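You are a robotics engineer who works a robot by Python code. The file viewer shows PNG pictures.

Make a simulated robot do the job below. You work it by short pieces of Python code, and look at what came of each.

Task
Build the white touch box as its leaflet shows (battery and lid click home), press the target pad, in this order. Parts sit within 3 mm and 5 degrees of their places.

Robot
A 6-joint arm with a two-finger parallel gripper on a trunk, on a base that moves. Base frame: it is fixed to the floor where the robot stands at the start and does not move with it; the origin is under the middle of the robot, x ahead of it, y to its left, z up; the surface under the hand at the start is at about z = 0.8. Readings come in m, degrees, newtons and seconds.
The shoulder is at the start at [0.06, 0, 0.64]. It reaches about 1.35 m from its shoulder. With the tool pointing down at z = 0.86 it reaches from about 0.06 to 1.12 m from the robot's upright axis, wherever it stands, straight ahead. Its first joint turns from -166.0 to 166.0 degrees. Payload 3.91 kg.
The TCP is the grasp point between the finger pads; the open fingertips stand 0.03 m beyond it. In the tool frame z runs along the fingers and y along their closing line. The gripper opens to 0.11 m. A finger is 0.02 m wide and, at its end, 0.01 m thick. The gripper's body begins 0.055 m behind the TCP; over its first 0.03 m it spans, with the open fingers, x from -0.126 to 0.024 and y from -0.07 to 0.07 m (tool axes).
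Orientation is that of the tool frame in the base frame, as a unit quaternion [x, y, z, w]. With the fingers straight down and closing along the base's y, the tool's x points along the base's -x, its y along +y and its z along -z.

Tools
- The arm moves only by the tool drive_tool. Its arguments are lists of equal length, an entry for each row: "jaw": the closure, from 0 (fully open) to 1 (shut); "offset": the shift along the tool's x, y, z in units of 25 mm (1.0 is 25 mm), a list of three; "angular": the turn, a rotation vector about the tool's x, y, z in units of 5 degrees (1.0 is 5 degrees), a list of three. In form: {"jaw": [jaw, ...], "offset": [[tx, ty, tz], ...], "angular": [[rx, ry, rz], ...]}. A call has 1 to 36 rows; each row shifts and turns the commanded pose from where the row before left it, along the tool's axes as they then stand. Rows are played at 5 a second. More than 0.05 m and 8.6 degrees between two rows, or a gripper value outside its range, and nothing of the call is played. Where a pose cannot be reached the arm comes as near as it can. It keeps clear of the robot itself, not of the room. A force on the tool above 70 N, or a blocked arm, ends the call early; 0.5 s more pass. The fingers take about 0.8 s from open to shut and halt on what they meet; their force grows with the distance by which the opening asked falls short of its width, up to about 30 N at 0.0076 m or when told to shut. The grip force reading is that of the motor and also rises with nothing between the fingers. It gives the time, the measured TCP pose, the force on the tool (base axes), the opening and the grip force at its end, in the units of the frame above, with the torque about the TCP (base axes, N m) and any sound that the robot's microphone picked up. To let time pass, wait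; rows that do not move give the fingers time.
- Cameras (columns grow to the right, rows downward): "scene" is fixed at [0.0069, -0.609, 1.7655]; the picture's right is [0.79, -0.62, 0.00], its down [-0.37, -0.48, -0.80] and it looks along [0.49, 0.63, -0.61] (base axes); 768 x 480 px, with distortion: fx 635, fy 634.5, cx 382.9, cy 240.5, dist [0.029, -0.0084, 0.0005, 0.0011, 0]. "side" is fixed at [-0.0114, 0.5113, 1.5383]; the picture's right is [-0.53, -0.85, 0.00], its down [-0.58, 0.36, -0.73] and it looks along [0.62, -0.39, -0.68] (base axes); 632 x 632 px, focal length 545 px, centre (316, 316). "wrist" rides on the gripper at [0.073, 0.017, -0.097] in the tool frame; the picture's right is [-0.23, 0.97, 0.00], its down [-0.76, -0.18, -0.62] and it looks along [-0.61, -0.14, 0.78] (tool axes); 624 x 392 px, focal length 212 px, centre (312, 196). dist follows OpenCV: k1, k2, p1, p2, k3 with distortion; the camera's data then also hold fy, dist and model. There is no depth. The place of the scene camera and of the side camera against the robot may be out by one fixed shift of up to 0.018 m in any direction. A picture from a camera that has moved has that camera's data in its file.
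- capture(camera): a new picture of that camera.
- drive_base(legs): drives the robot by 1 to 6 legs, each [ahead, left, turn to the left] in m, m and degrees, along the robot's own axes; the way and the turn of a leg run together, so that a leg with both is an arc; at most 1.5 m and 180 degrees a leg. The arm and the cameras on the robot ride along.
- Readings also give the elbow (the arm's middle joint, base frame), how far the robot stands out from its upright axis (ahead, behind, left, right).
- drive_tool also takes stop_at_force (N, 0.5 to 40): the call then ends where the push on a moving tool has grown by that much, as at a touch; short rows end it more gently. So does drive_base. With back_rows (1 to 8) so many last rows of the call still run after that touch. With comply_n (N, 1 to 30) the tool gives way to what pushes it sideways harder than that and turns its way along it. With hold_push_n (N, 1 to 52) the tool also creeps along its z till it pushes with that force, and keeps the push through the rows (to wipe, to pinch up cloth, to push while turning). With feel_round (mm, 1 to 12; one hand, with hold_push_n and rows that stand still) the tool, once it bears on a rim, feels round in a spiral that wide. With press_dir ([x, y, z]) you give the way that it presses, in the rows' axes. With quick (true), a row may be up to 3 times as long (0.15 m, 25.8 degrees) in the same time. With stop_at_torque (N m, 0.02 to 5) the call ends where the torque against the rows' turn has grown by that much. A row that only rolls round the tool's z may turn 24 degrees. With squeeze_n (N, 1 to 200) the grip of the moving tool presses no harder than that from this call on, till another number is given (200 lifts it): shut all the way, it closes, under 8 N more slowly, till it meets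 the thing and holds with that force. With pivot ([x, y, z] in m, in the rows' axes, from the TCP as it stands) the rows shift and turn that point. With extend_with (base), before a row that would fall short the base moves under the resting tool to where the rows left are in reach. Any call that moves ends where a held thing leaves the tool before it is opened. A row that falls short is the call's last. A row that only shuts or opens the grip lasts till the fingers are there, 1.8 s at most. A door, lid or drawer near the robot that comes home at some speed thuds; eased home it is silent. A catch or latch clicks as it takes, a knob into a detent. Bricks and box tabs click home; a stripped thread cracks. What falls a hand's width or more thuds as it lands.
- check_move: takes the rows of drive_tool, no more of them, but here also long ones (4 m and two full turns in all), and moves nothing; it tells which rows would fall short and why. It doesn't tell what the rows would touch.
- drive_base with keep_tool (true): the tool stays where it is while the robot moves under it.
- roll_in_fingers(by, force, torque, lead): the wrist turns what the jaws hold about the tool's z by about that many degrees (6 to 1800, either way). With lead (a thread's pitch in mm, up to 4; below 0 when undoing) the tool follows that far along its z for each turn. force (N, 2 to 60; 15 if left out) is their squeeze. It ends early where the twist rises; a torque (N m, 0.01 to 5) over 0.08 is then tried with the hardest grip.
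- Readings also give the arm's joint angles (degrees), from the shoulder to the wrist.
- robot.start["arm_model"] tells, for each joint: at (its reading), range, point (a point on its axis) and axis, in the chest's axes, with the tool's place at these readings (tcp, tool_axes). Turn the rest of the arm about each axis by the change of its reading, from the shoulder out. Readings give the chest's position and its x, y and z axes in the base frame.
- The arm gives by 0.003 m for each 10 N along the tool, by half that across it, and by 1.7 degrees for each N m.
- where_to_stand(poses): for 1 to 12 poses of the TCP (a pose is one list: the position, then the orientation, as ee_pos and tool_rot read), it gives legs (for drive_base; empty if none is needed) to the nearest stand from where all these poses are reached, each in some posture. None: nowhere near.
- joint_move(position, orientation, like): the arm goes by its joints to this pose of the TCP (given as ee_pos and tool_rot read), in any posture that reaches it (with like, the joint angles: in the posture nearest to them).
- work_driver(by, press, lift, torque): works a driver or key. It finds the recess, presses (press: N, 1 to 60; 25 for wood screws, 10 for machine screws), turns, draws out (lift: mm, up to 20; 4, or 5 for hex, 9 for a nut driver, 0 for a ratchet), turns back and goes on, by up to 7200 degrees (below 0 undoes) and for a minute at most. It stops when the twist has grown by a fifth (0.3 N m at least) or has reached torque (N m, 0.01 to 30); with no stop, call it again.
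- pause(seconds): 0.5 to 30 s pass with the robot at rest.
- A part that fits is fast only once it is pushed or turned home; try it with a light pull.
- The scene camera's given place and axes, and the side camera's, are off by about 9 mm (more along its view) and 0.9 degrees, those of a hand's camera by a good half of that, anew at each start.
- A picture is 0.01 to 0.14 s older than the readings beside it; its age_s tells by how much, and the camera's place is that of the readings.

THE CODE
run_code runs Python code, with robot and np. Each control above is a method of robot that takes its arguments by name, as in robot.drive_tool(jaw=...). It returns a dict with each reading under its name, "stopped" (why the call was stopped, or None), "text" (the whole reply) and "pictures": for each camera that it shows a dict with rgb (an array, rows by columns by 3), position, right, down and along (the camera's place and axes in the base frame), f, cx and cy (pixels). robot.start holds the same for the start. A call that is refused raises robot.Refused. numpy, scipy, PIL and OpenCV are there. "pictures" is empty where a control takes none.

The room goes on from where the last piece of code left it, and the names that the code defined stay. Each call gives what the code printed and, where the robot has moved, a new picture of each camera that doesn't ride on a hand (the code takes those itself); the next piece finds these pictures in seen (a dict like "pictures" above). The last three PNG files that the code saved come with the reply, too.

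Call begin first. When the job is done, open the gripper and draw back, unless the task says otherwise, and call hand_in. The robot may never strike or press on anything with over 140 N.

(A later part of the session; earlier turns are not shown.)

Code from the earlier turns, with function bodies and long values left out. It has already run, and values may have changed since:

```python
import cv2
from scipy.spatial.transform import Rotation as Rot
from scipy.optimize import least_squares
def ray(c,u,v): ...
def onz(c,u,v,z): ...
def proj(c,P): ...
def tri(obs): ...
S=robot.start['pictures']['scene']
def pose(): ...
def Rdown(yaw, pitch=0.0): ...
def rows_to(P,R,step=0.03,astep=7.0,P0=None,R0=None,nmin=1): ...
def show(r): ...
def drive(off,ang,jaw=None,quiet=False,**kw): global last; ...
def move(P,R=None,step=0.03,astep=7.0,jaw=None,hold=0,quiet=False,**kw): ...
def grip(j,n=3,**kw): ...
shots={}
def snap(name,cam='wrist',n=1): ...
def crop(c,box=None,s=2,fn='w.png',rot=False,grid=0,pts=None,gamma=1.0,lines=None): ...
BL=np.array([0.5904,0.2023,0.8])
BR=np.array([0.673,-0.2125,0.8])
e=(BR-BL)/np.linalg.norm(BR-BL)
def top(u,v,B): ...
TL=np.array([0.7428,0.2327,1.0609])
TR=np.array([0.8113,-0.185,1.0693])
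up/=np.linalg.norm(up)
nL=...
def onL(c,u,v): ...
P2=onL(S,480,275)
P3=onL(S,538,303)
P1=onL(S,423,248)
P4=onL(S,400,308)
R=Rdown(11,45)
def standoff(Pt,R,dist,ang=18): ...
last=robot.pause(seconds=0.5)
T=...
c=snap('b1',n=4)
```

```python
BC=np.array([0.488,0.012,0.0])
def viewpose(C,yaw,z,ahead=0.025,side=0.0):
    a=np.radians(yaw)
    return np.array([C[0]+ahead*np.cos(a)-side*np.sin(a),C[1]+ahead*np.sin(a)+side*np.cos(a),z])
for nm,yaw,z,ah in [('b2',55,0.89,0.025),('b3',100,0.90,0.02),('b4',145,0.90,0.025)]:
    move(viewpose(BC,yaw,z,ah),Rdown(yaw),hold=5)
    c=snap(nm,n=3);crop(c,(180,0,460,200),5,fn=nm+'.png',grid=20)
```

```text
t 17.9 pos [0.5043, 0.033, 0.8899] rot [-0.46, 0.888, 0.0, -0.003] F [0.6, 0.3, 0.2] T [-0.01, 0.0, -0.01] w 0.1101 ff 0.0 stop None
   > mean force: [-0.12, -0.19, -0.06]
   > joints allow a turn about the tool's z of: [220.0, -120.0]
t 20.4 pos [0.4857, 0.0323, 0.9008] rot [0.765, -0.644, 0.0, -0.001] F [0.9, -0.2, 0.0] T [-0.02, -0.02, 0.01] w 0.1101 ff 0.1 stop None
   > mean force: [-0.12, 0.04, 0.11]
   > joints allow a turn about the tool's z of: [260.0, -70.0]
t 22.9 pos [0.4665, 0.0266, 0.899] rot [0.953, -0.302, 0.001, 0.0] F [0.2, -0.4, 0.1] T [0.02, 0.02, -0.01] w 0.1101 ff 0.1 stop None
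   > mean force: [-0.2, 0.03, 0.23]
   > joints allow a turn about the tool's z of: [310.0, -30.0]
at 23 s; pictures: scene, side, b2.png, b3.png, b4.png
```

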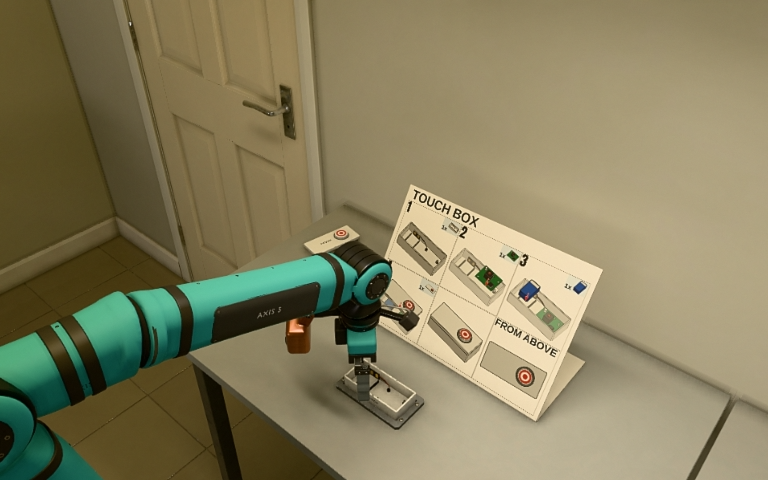

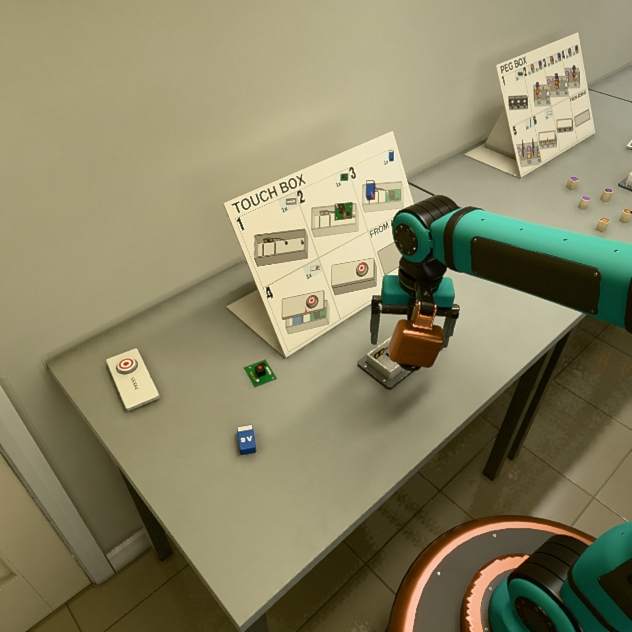

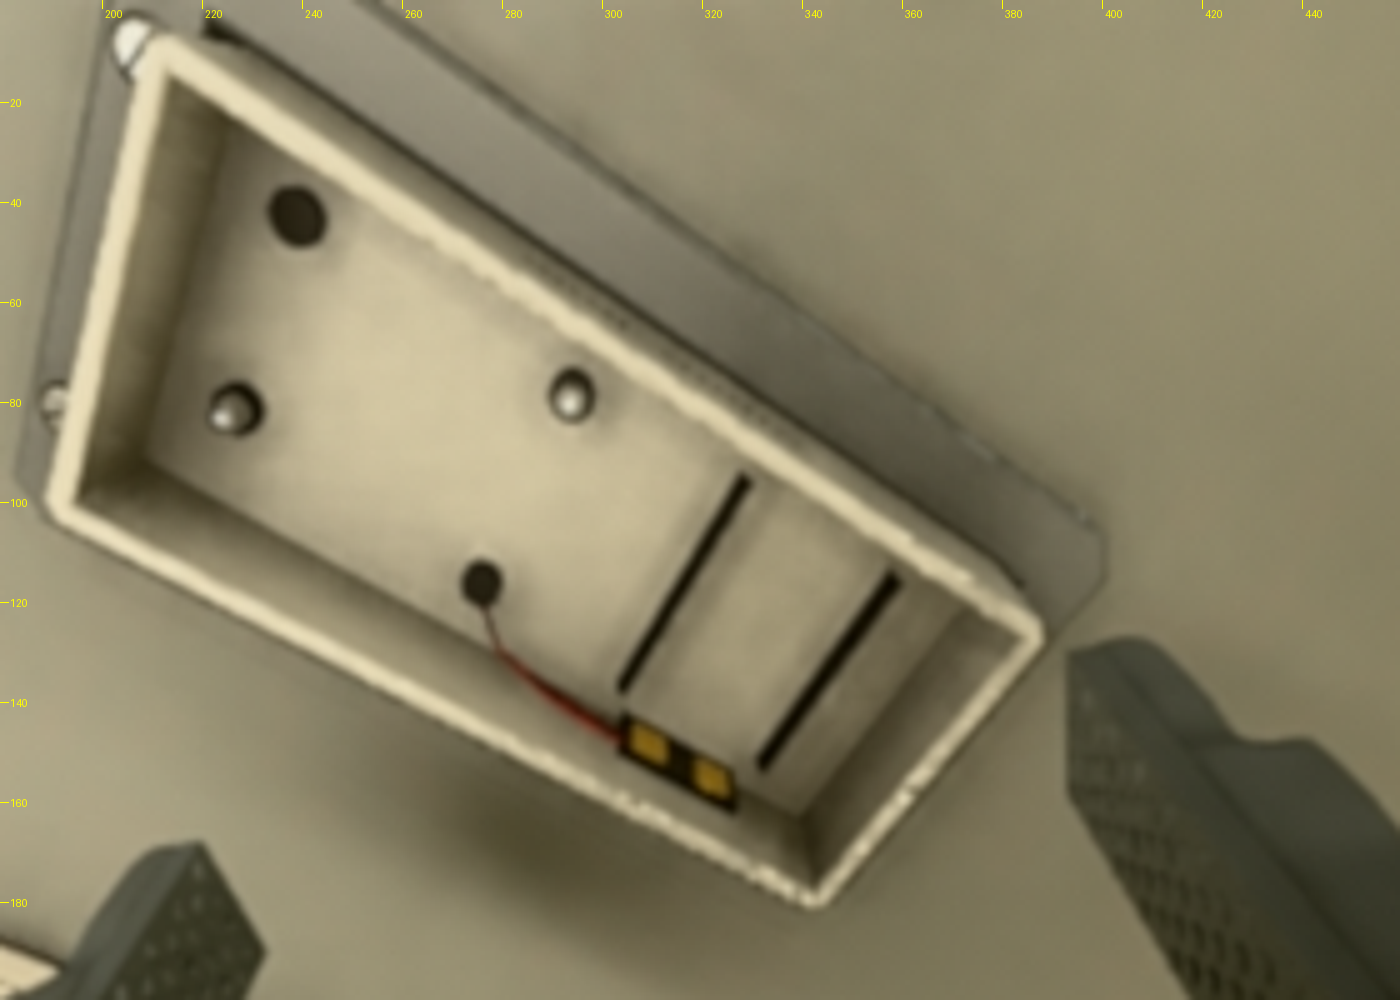

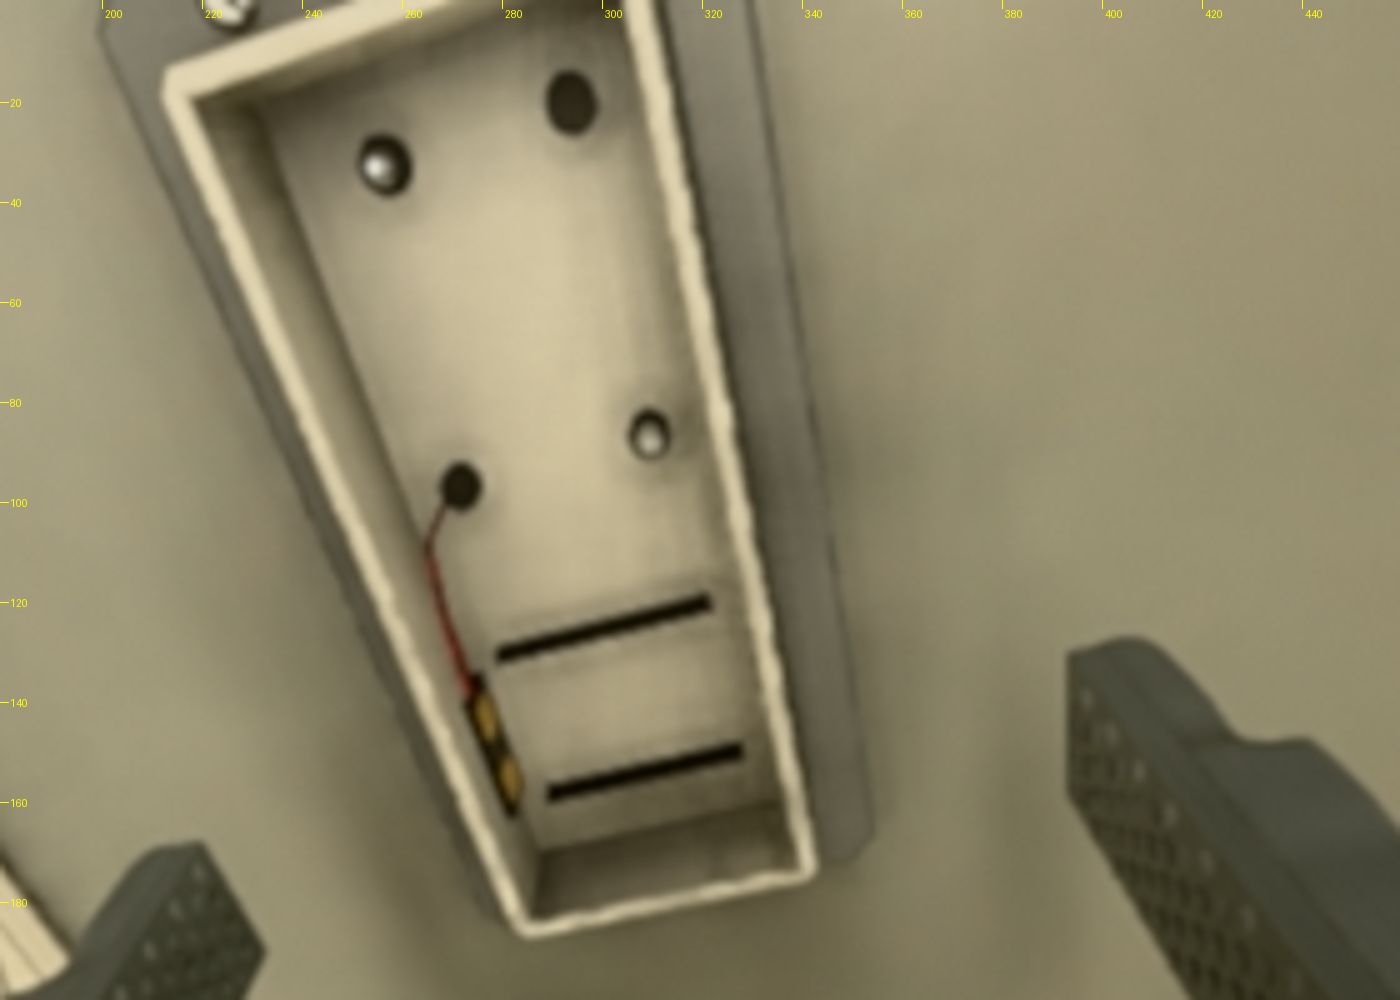

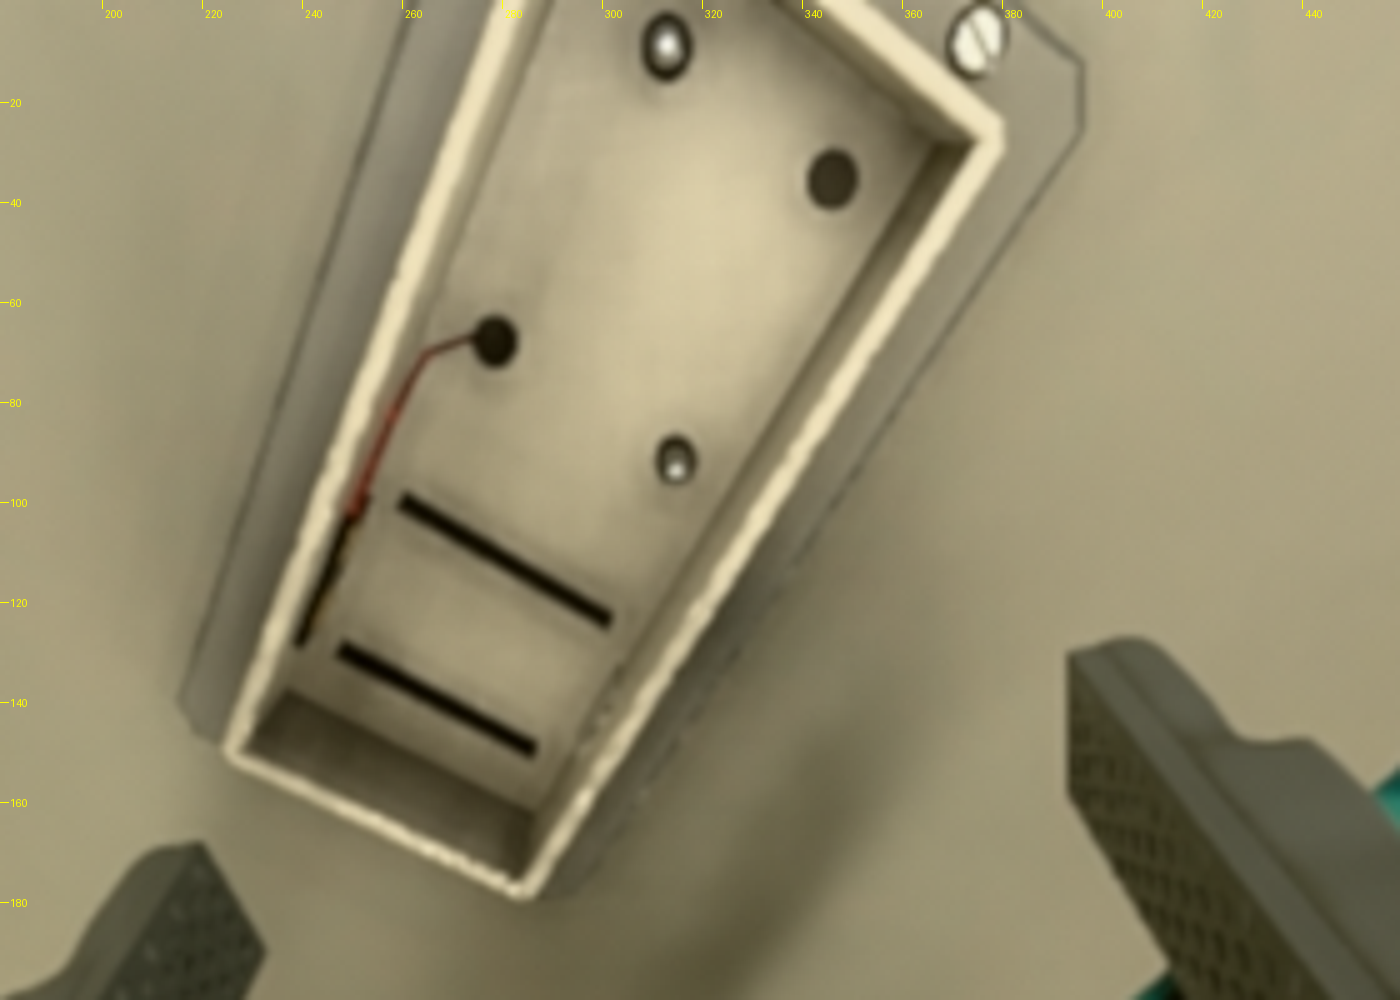

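```python
for nm,yaw,pit,z,ah in [('b5',-35,0,0.89,0.01),('b6',-80,0,0.895,0.0),('b7',-125,0,0.89,0.0)]:
    move(viewpose(BC,yaw,z,ah),Rdown(yaw,pit),hold=5)
    c=snap(nm,n=3);crop(c,(180,0,460,200),5,fn=nm+'.png',grid=20)
```

```text
t 29.2 pos [0.495, 0.006, 0.8927] rot [0.297, 0.955, 0.001, -0.003] F [0.0, 0.3, -0.5] T [0.02, 0.0, 0.0] w 0.1101 ff 0.0 stop None
   > mean force: [-0.16, -0.1, -0.16]
   > joints allow a turn about the tool's z of: [130.0, -200.0]
t 31.7 pos [0.4883, 0.012, 0.8931] rot [0.643, 0.766, -0.001, 0.003] F [-0.1, -0.5, 0.9] T [0.01, -0.01, 0.01] w 0.1101 ff 0.0 stop None
   > mean force: [-0.18, -0.07, 0.08]
   > joints allow a turn about the tool's z of: [90.0, -250.0]
t 34.2 pos [0.4887, 0.011, 0.8918] rot [0.888, 0.459, 0.0, -0.003] F [-1.0, 0.0, 0.5] T [0.0, -0.01, 0.0] w 0.1101 ff 0.1 stop None
   > mean force: [0.01, 0.13, 0.31]
   > joints allow a turn about the tool's z of: [40.0, -290.0]
at 34 s; pictures: scene, side, b5.png, b6.png, b7.png
```

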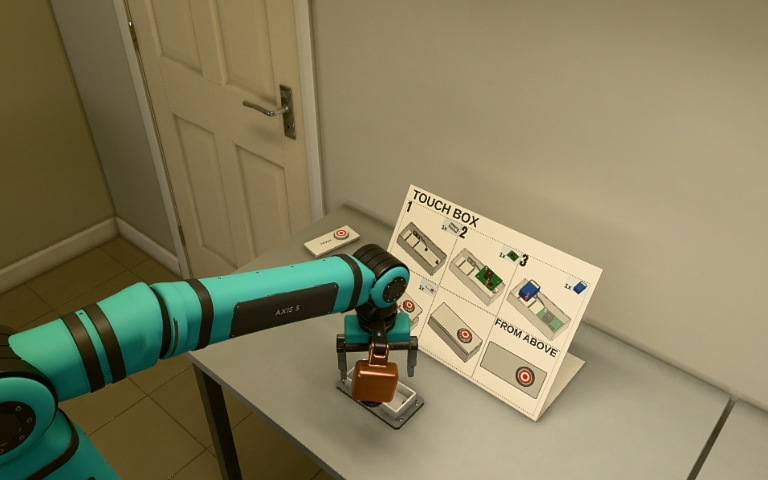

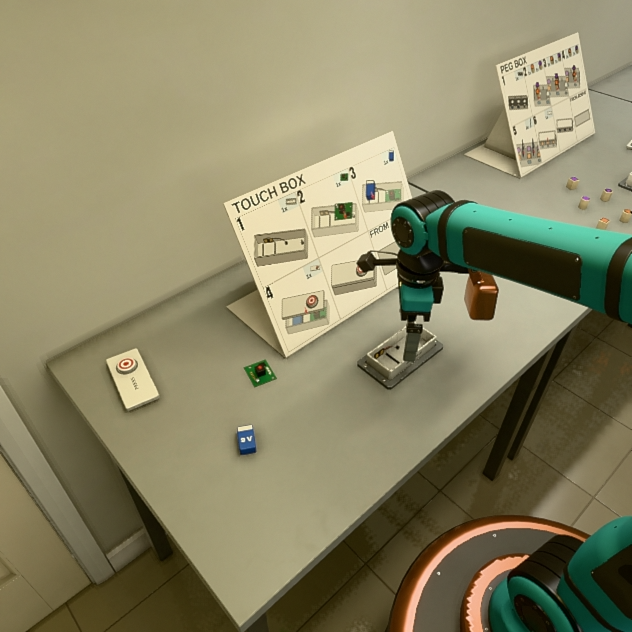

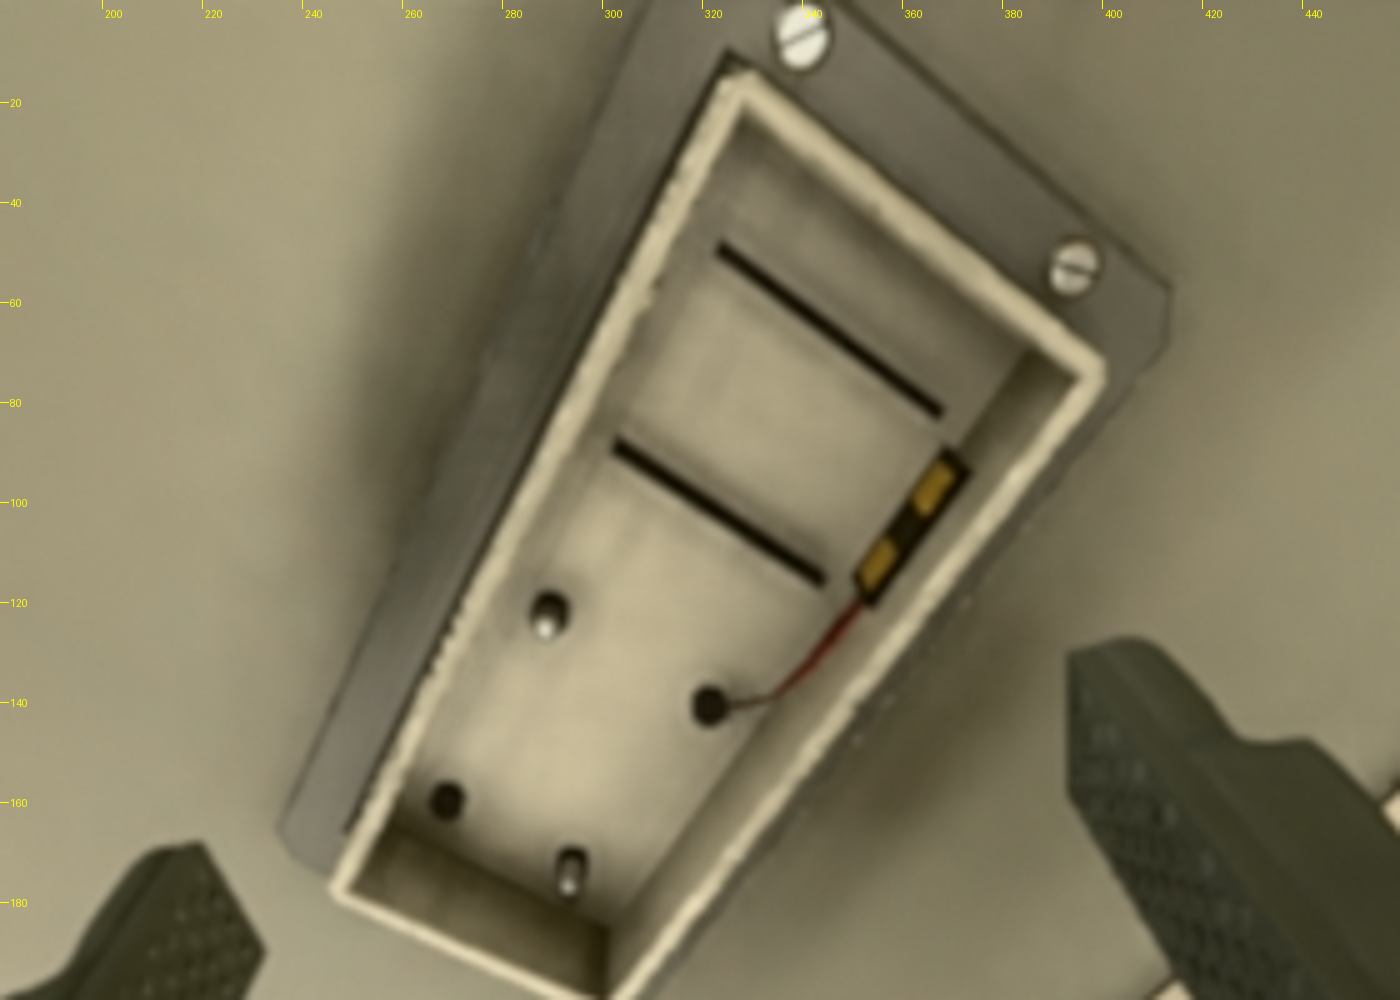

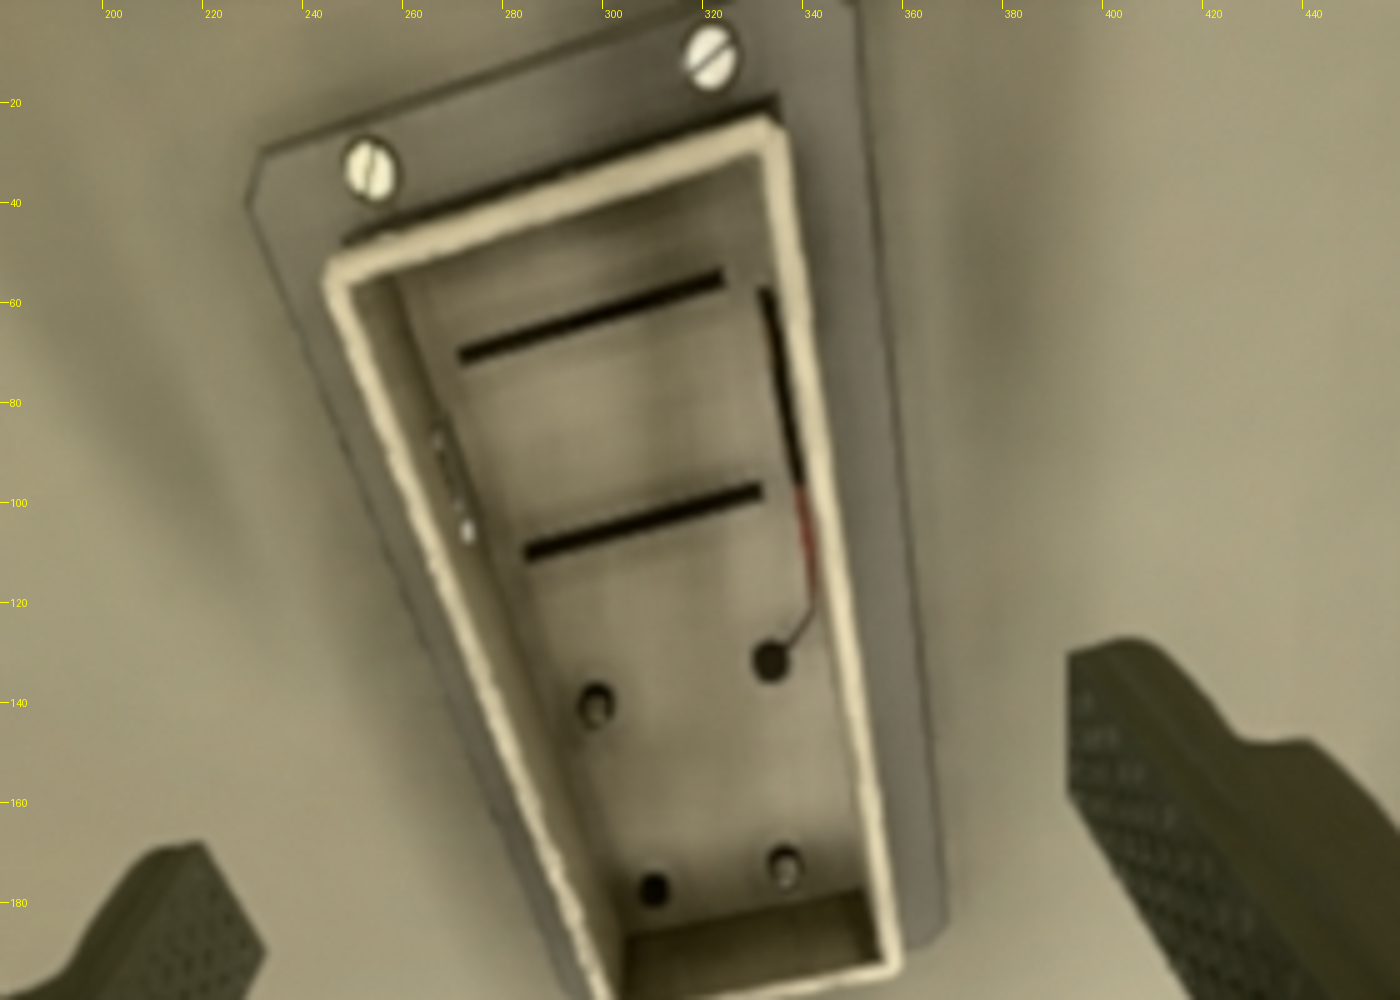

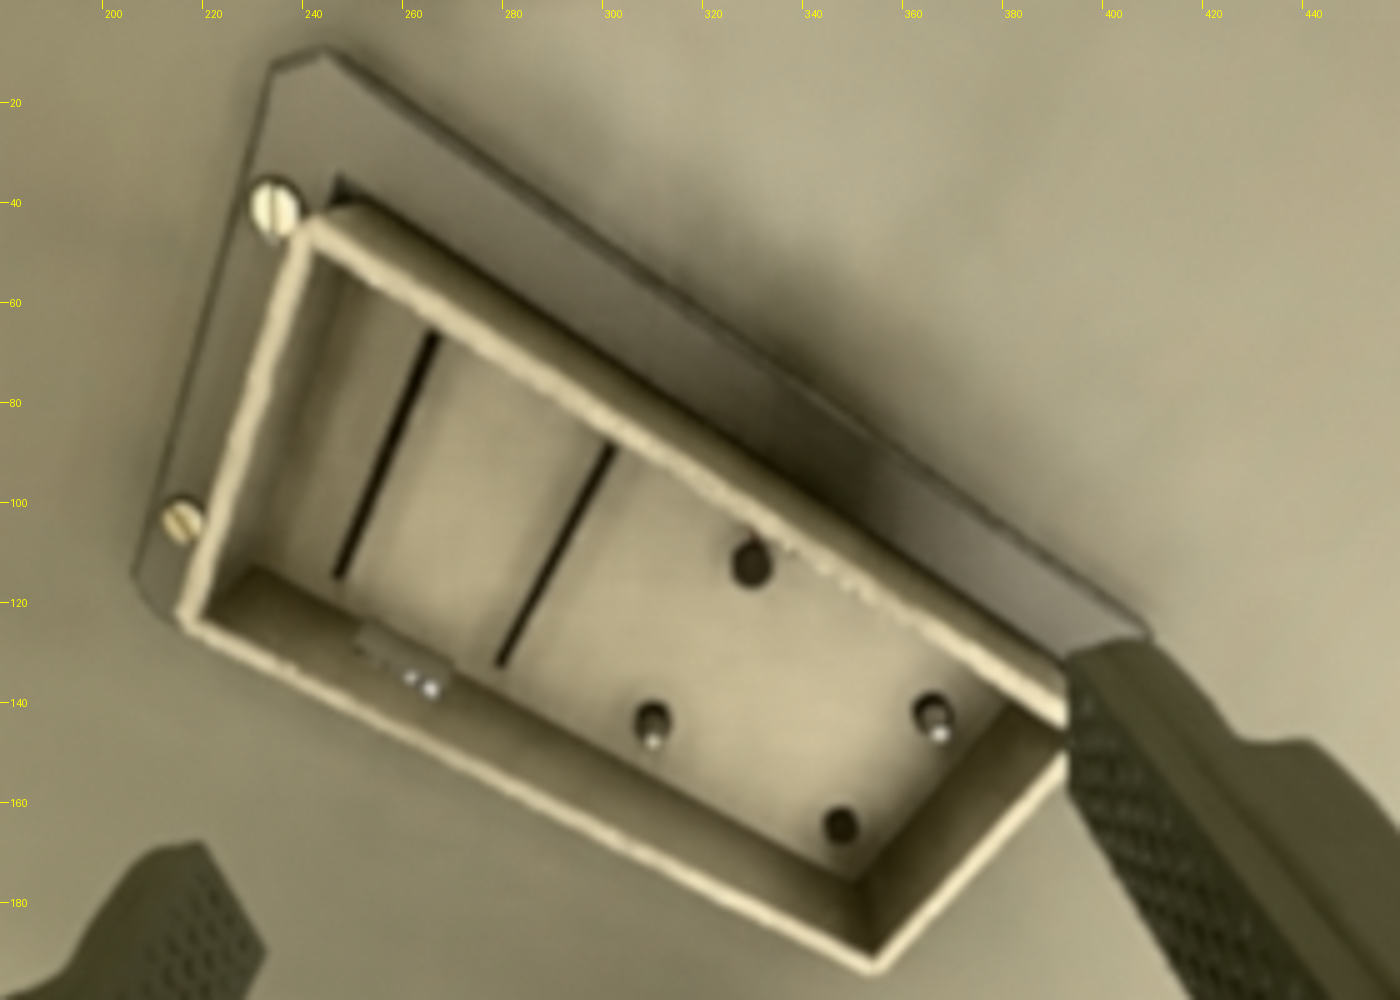

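```python
move([0.47,0.012,0.91],Rdown(-50,0),quiet=True)
move([0.49,0.012,0.885],Rdown(10,25),hold=5)
nm='b8';c=snap(nm,n=3);crop(c,(170,0,450,200),5,fn=nm+'.png',grid=20)
move([0.50,0.012,0.93],Rdown(10,-25),hold=5)
nm='b9';c=snap(nm,n=3);crop(c,(170,0,450,200),5,fn=nm+'.png',grid=20)
move([0.49,0.03,0.90],Rdown(-80,0),quiet=True)
move([0.488,0.005,0.885],Rdown(-80,25),hold=5)
nm='b10';c=snap(nm,n=3);crop(c,(170,0,450,200),5,fn=nm+'.png',grid=20)
```

```text
t 40.1 pos [0.4914, 0.0117, 0.8867] rot [-0.085, 0.972, 0.02, 0.219] F [-0.2, 0.1, -0.2] T [0.0, -0.01, 0.01] w 0.1101 ff 0.1 stop None
   > mean force: [0.37, 0.31, -0.04]
   > joints allow a turn about the tool's z of: [180.0, -150.0]
t 42.8 pos [0.5012, 0.0123, 0.9301] rot [-0.088, 0.972, -0.019, -0.216] F [0.8, -0.5, 1.5] T [-0.04, -0.01, 0.01] w 0.1101 ff 0.0 stop None
   > mean force: [-0.54, 0.07, 0.39]
   > joints allow a turn about the tool's z of: [170.0, -160.0]
t 48.1 pos [0.487, 0.0053, 0.8851] rot [0.628, 0.747, -0.14, 0.167] F [-0.3, 0.3, 0.2] T [0.02, -0.02, 0.04] w 0.1101 ff 0.1 stop None
   > mean force: [0.13, -0.52, 0.11]
   > joints allow a turn about the tool's z of: [70.0, -270.0]
at 48 s; pictures: scene, side, b8.png, b9.png, b10.png
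```

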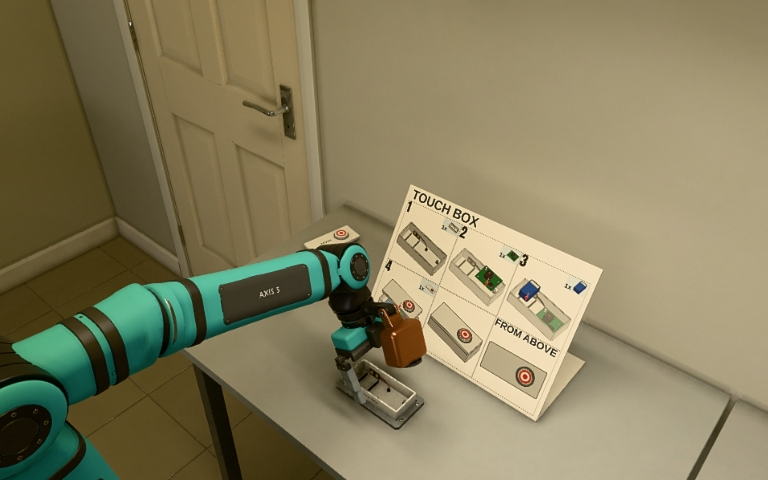

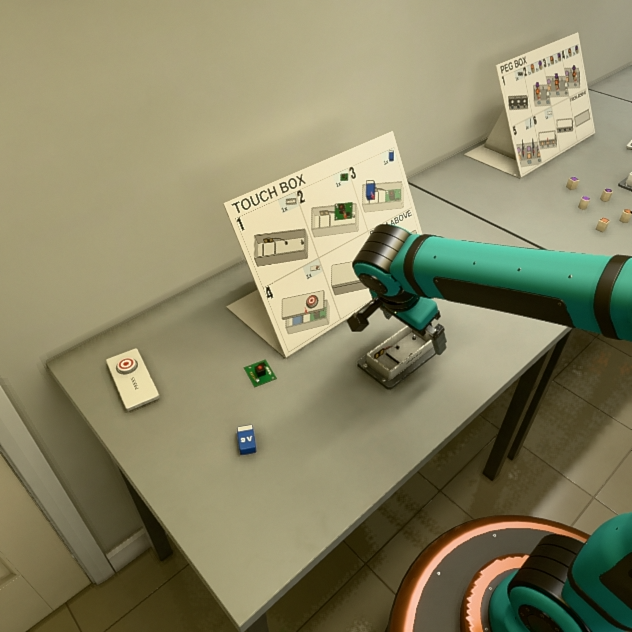

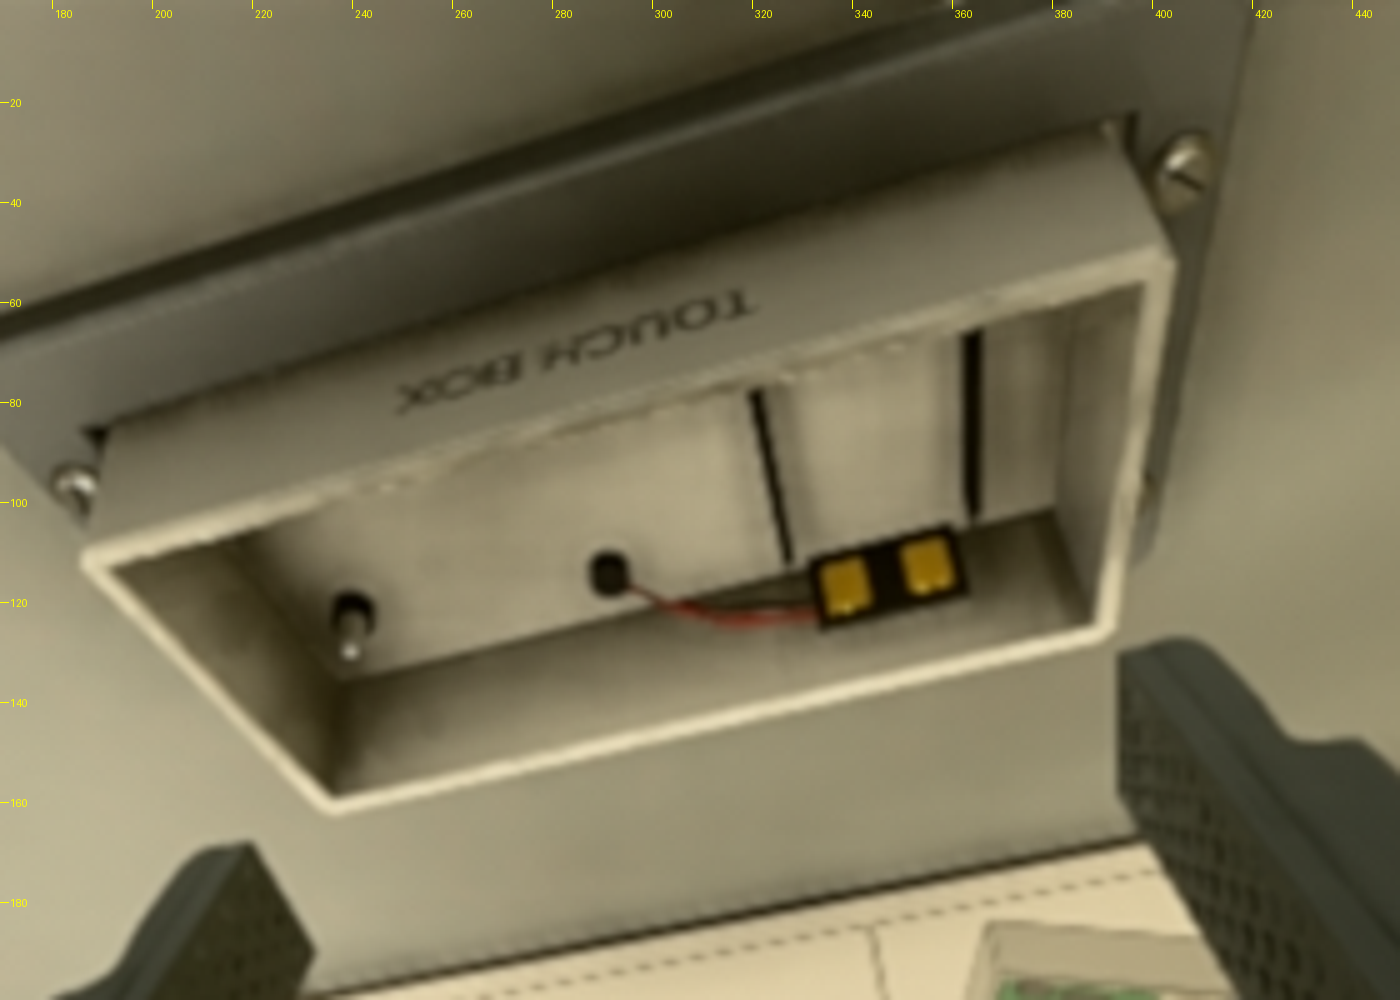

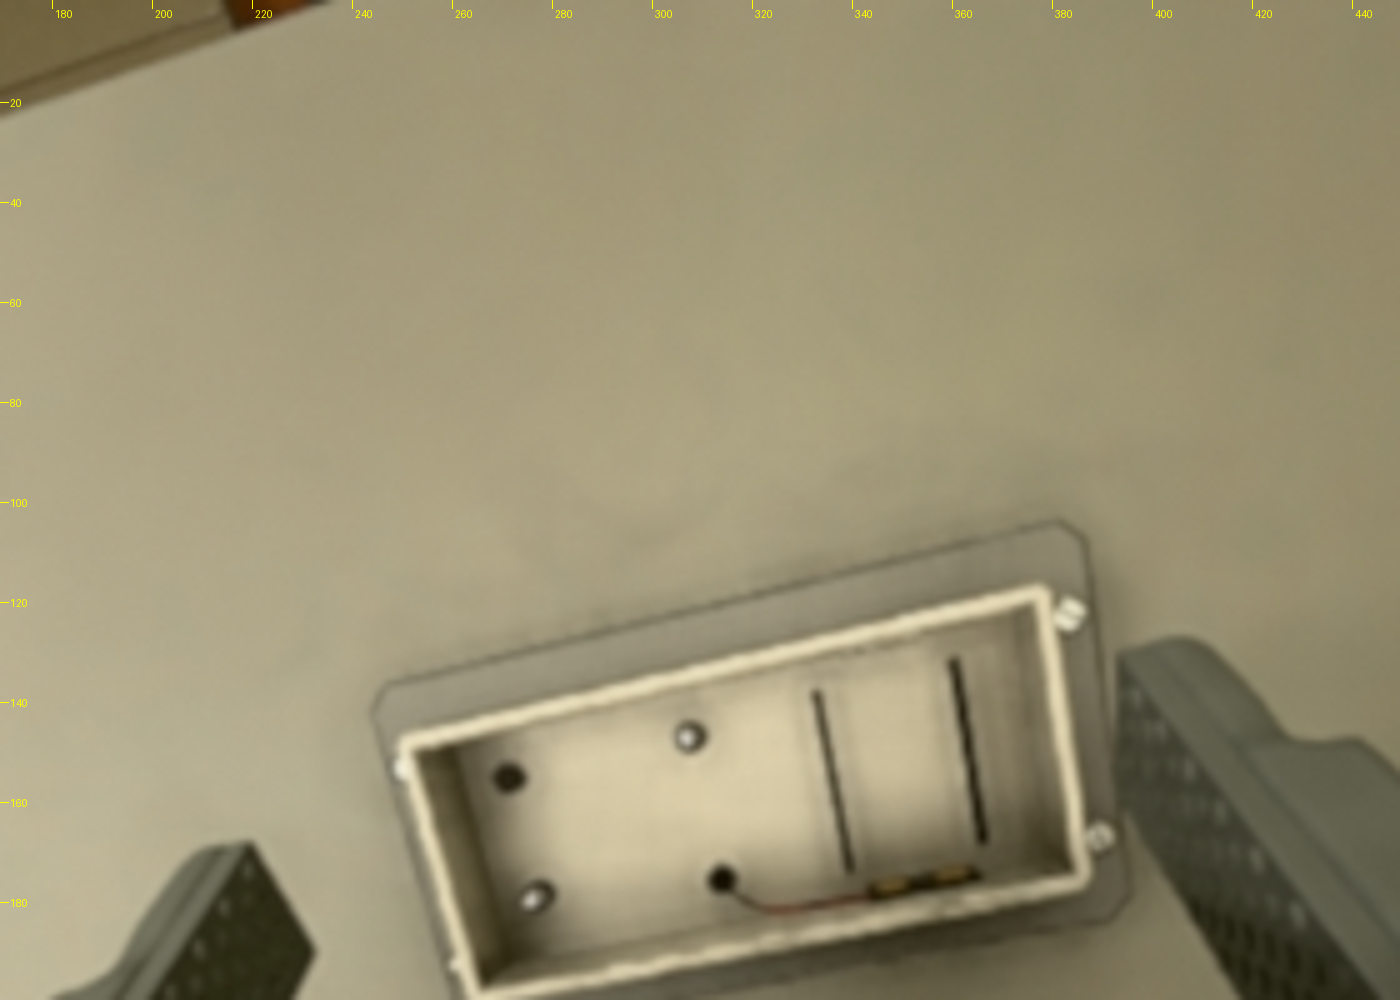

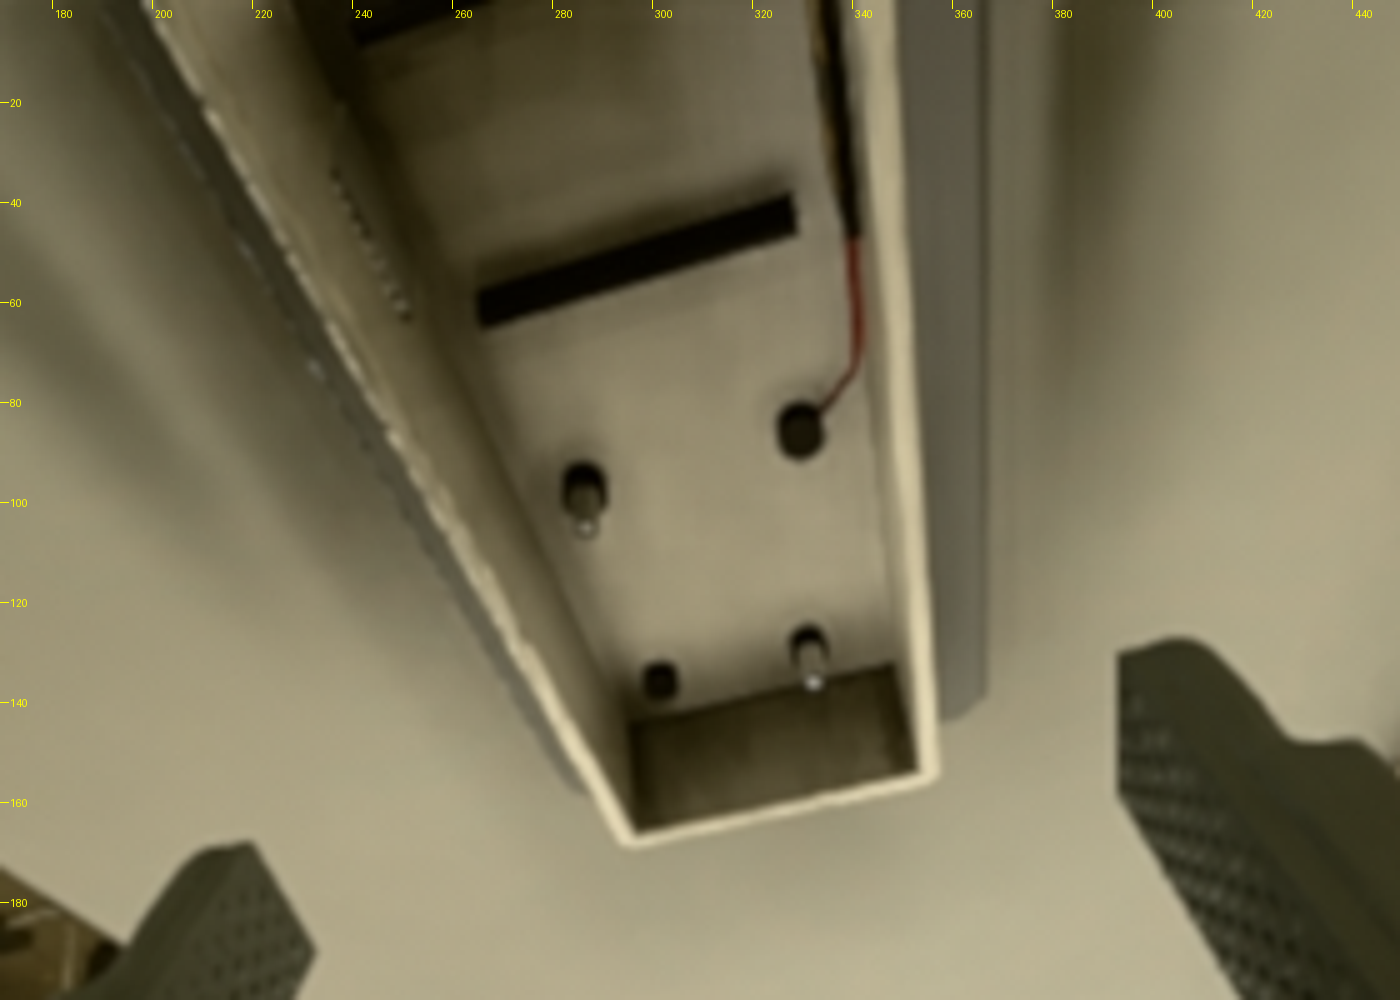

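```python
raw={
'b1':(180,dict(restA=(298,533),restB=(605,659),r1N=(724,386),r1F=(773,648),r2N=(922,331),r2F=(946,604),g1=(827,668),g2=(906,650),iNR=(146,534),iFR=(313,846),iNL=(1068,268),pinA=(546,475),pinB=(357,705))),
'b2':(180,dict(restA=(297,216),restB=(481,582),r1N=(745,478),r1F=(622,692),r2N=(895,574),r2F=(761,769),g1=(649,743),g2=(711,777),iNR=(168,72),iFR=(76,499),iNL=(1025,634),iFL=(815,890),pinA=(570,405),pinB=(223,416))),
'b3':(180,dict(restA=(571,102),restB=(461,486),r1N=(711,601),r1F=(497,656),r2N=(742,750),r2F=(548,795),iFR=(190,98),iFL=(530,924),iNL=(802,868),pinA=(650,443),pinB=(376,166))),
'b4':(180,dict(restA=(832,179),restB=(495,341),r1N=(610,621),r1F=(401,500),r2N=(535,751),r2F=(339,649),iNR=(978,139),iNL=(523,883),iFL=(243,749),pinA=(676,470),pinB=(667,43))),
'b5':(180,dict(restA=(447,801),restB=(709,705),r1N=(614,445),r1F=(824,581),r2N=(719,247),r2F=(942,413),iNL=(745,105),iFL=(1083,377),iNR=(349,886),g1=(877,564),g2=(933,488),pinA=(546,629),pinB=(568,887))),
'b6':(180,dict(restA=(653,890),restB=(771,661),r1N=(525,554),r1F=(762,490),r2N=(460,357),r2F=(723,277),iNL=(347,288),iFL=(761,152),iFR=(884,960))),
'b7':(180,dict(restA=(841,825),restB=(751,564),r1N=(499,667),r2N=(338,578),iNL=(204,615),iFL=(313,252),iNR=(873,958),pinA=(653,741),pinB=(940,733))),
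'b8':(170,dict(restB=(608,573),r1F=(789,564),r2F=(973,518),g1=(845,586),g2=(927,565),iFR=(336,799),iFL=(1096,622),iNL=(1146,281),iNR=(108,570),pinB=(350,651))),
'b9':(170,dict(restA=(509,777),restB=(722,879),r1N=(816,690),r1F=(850,873),r2N=(954,658),r2F=(983,843),iNR=(413,752),iNL=(1037,601),iFL=(1075,873),iFR=(479,988),pinA=(687,737),pinB=(531,899))),
'b10':(170,dict(restA=(660,681),restB=(800,430),r1N=(479,310),r1F=(796,213),iNR=(635,834),iFR=(920,770),pinA=(586,528),pinB=(814,682)))}
OBS=[(s,k,x0+X/5-.5,Y/5-.5) for s,(x0,d) in raw.items() for k,(X,Y) in d.items()]
def corr(c,m):
    M=np.stack([c['right'],c['down'],c['along']],1)
    U,_,Vt=np.linalg.svd(M);M=U@Vt
    M2=M@Rot.from_rotvec(m[3:6]).as_matrix()
    d=dict(c);d['position']=np.array(c['position'])+M@m[:3];d['right'],d['down'],d['along']=M2.T
    if len(m)>6: d['f']=c['f']*(1+m[6])
    d['cx']=c['cx']-.5;d['cy']=c['cy']-.5
    return d
def BA(OBS,nm=6):
    names=sorted({o[1] for o in OBS})
    X0=np.array([tri([(shots[s],u,v) for s,k,u,v in OBS if k==n]) for n in names])
    def res(x):
        m=x[:nm];X=x[nm:].reshape(-1,3);cs={s:corr(shots[s],m) for s in {o[0] for o in OBS}}
        return np.concatenate([proj(cs[s],X[names.index(k)])[0]-(u,v) for s,k,u,v in OBS])
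    r=least_squares(res,np.r_[np.zeros(nm),X0.ravel()],loss='soft_l1',f_scale=0.5,x_scale=1e-3)
    cov=np.linalg.inv(r.jac.T@r.jac)*np.mean(r.fun**2)
    print('rms',np.sqrt(np.mean(r.fun**2)),'m',r.x[:nm]*1000,'sd',np.sqrt(np.diag(cov))[:nm]*1000)
    return r.x[:nm],dict(zip(names,r.x[nm:].reshape(-1,3))),r
m7,_,_=BA(OBS,7)
MC,PT,r=BA(OBS)
for k,v in PT.items():print(k,v)
f=r.fun.reshape(-1,2)
for s in raw: print(s,f[[o[0]==s for o in OBS]].mean(0),f[[o[0]==s for o in OBS]].std(0))
for s in raw:
    c=shots[s];Rt=Rot.from_quat(c['quat']);print(s,Rt.inv().apply(c['position']-c['tcp']),Rt.inv().apply(c['along']),Rt.inv().apply(c['right']))
```

```text
rms 0.8750308353096127 m [  7.5766  -2.8238   9.067  -17.2304 -11.3223 -17.4618 -15.9747] sd [ 1.2639  1.6629  1.8773  7.202   5.6301  8.2941 10.6633]
rms 0.8876156523415085 m [  7.6483  -2.8889   7.6586 -15.8957 -11.1458 -19.2087] sd [1.231  1.7057 1.6001 7.2796 5.2431 8.4864]
g1 [0.5117 0.0453 0.8125]
g2 [0.5095 0.0581 0.8117]
iFL [0.5072 0.0798 0.8281]
iFR [ 0.5329 -0.0418  0.8268]
iNL [0.4567 0.0694 0.8283]
iNR [ 0.4819 -0.0521  0.8278]
pinA [0.4806 0.0019 0.8113]
pinB [ 0.5157 -0.0343  0.8117]
r1F [0.5105 0.0371 0.8046]
r1N [0.4714 0.0289 0.8042]
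r2F [0.5043 0.0653 0.8061]
r2N [0.4655 0.0574 0.8052]
restA [ 0.4893 -0.0396  0.8038]
restB [0.5123 0.0082 0.8036]
b1 [-0.9707 -0.3834] [0.2852 0.3364]
b2 [-0.2843 -0.1588] [0.3765 0.4796]
b3 [0.3154 0.187 ] [0.2885 0.2762]
b4 [-1.6946  1.4756] [0.5522 0.3809]
b5 [0.5054 0.2156] [0.3235 0.2655]
b6 [-0.0563 -0.1634] [0.7127 0.3226]
b7 [ 1.45   -0.0614] [0.6205 0.6099]
b8 [ 0.438  -1.5648] [0.3872 1.1226]
b9 [-0.1938 -0.1882] [0.2285 0.2958]
b10 [0.5452 0.3124] [0.2633 0.4621]
b1 [ 0.0712  0.0183 -0.0986] [-0.6065 -0.1431  0.7822] [-0.2294  0.9734  0.0003]
b2 [ 0.0709  0.0178 -0.0976] [-0.6076 -0.1424  0.7814] [-0.2283  0.9736 -0.    ]
b3 [ 0.0716  0.017  -0.0973] [-0.6062 -0.14    0.7829] [-0.2258  0.9742 -0.0006]
b4 [ 0.0729  0.0174 -0.0977] [-0.6067 -0.1402  0.7824] [-0.2254  0.9742 -0.    ]
b5 [ 0.0727  0.0174 -0.0966] [-0.6066 -0.1426  0.7822] [-0.2292  0.9734 -0.0003]
b6 [ 0.0732  0.0166 -0.0985] [-0.6046 -0.1418  0.7838] [-0.2304  0.9731 -0.0017]
b7 [ 0.0746  0.0147 -0.0962] [-0.6093 -0.1415  0.7802] [-0.2262  0.974  -0.    ]
b8 [ 0.0733  0.0172 -0.0976] [-0.6078 -0.1393  0.7818] [-0.2243  0.9745 -0.0008]
b9 [ 0.0722  0.0179 -0.0979] [-0.6061 -0.1407  0.7829] [-0.228   0.9736 -0.0014]
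b10 [ 0.0743  0.0171 -0.0988] [-0.6064 -0.1424  0.7824] [-0.2271  0.9738  0.001 ]
at 48 s; pictures: none, as the robot has not moved
```

```python
move([0.50,0.012,0.89],Rdown(11.5,0),hold=5)
ref=snap('t0')
def shift(a,b,box=(200,30,380,170)):
    x0,y0,x1,y1=box
    A=cv2.cvtColor(a['rgb'],cv2.COLOR_RGB2GRAY)[y0:y1,x0:x1].astype(np.float32);B=cv2.cvtColor(b['rgb'],cv2.COLOR_RGB2GRAY)[y0:y1,x0:x1].astype(np.float32)
    M=np.eye(2,3,dtype=np.float32)
    cv2.findTransformECC(A,B,M,cv2.MOTION_TRANSLATION)
    return M[:,2]
print(ref['position'],ref['along'])
i=0
for act in ['cap','pause','zero','zero','updown','updown','side','side','pause']:
    if act=='pause': last=robot.pause(seconds=0.6)
    if act=='zero': grip(0,3,quiet=True)
    if act=='updown': drive([[0,0,-.4],[0,0,.4]]+[[0,0,0]]*4,[[0,0,0]]*6,quiet=True)
    if act=='side': drive([[0,-.4,0],[0,.4,0]]+[[0,0,0]]*4,[[0,0,0]]*6,quiet=True)
    i+=1;c=snap('t%d'%i)
    print(act,last['ee_pos'],last['tool_rot'],c['position'],c['along'],shift(ref,c),last['joint angles'])
```

```text
t 52.0 pos [0.5006, 0.0108, 0.8909] rot [-0.101, 0.995, 0.003, 0.0] F [0.7, -0.6, -0.5] T [0.02, 0.04, -0.01] w 0.1101 ff 0.1 stop None
   > mean force: [0.03, 0.25, 0.33]
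   > joints allow a turn about the tool's z of: [180.0, -160.0]
[0.4259 0.0142 0.9884] [ 0.6199 -0.0135 -0.7846]
cap [0.5006, 0.0108, 0.8909] [-0.101, 0.995, 0.003, 0.0] [0.4259 0.0142 0.9884] [ 0.6199 -0.0135 -0.7846] [-0.0014 -0.0019] [-1.3, -13.6, 0.0, 122.2, 0.4, 71.5, -10.4]
pause [0.5006, 0.0108, 0.8908] [-0.101, 0.995, 0.003, 0.0] [0.4259 0.0143 0.9883] [ 0.6199 -0.0137 -0.7846] [0.0055 0.0225] [-1.3, -13.6, 0.0, 122.2, 0.4, 71.5, -10.4]
zero [0.5006, 0.0108, 0.8908] [-0.101, 0.995, 0.003, 0.0] [0.4259 0.0143 0.9883] [ 0.6199 -0.0137 -0.7846] [-0.0314  0.0258] [-1.3, -13.6, 0.0, 122.2, 0.4, 71.5, -10.4]
zero [0.5006, 0.0108, 0.8908] [-0.101, 0.995, 0.003, 0.0] [0.4259 0.0143 0.9884] [ 0.6199 -0.0137 -0.7846] [-0.0023  0.016 ] [-1.3, -13.6, 0.0, 122.2, 0.4, 71.5, -10.4]
updown [0.5005, 0.0105, 0.89] [-0.101, 0.995, 0.003, 0.0] [0.4276 0.0128 0.9878] [ 0.6213 -0.0112 -0.7834] [ 0.7317 -1.19  ] [-1.2, -13.5, 0.0, 122.1, 0.4, 71.4, -10.5]
updown [0.5012, 0.0114, 0.8899] [-0.101, 0.995, 0.003, 0.0] [0.4258 0.0129 0.9887] [ 0.6213 -0.0122 -0.7835] [ 0.5157 -0.2931] [-1.3, -13.6, 0.0, 122.1, 0.4, 71.5, -10.4]
side [0.5013, 0.0116, 0.8894] [-0.101, 0.995, 0.003, 0.0] [0.4259 0.0131 0.9882] [ 0.6212 -0.0124 -0.7835] [ 0.2572 -0.2387] [-1.3, -13.6, 0.0, 122.2, 0.4, 71.4, -10.4]
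side [0.5027, 0.0112, 0.8897] [-0.101, 0.995, 0.003, 0.0] [0.4256 0.0134 0.9878] [ 0.6198 -0.0121 -0.7847] [-0.0584 -1.325 ] [-1.3, -13.5, 0.0, 122.1, 0.4, 71.4, -10.4]
pause [0.5027, 0.0113, 0.8897] [-0.101, 0.995, 0.003, 0.0] [0.4256 0.0135 0.9878] [ 0.6198 -0.0119 -0.7847] [-0.3631 -1.3702] [-1.3, -13.5, 0.0, 122.1, 0.4, 71.4, -10.4]
at 60 s; pictures: scene, side
```

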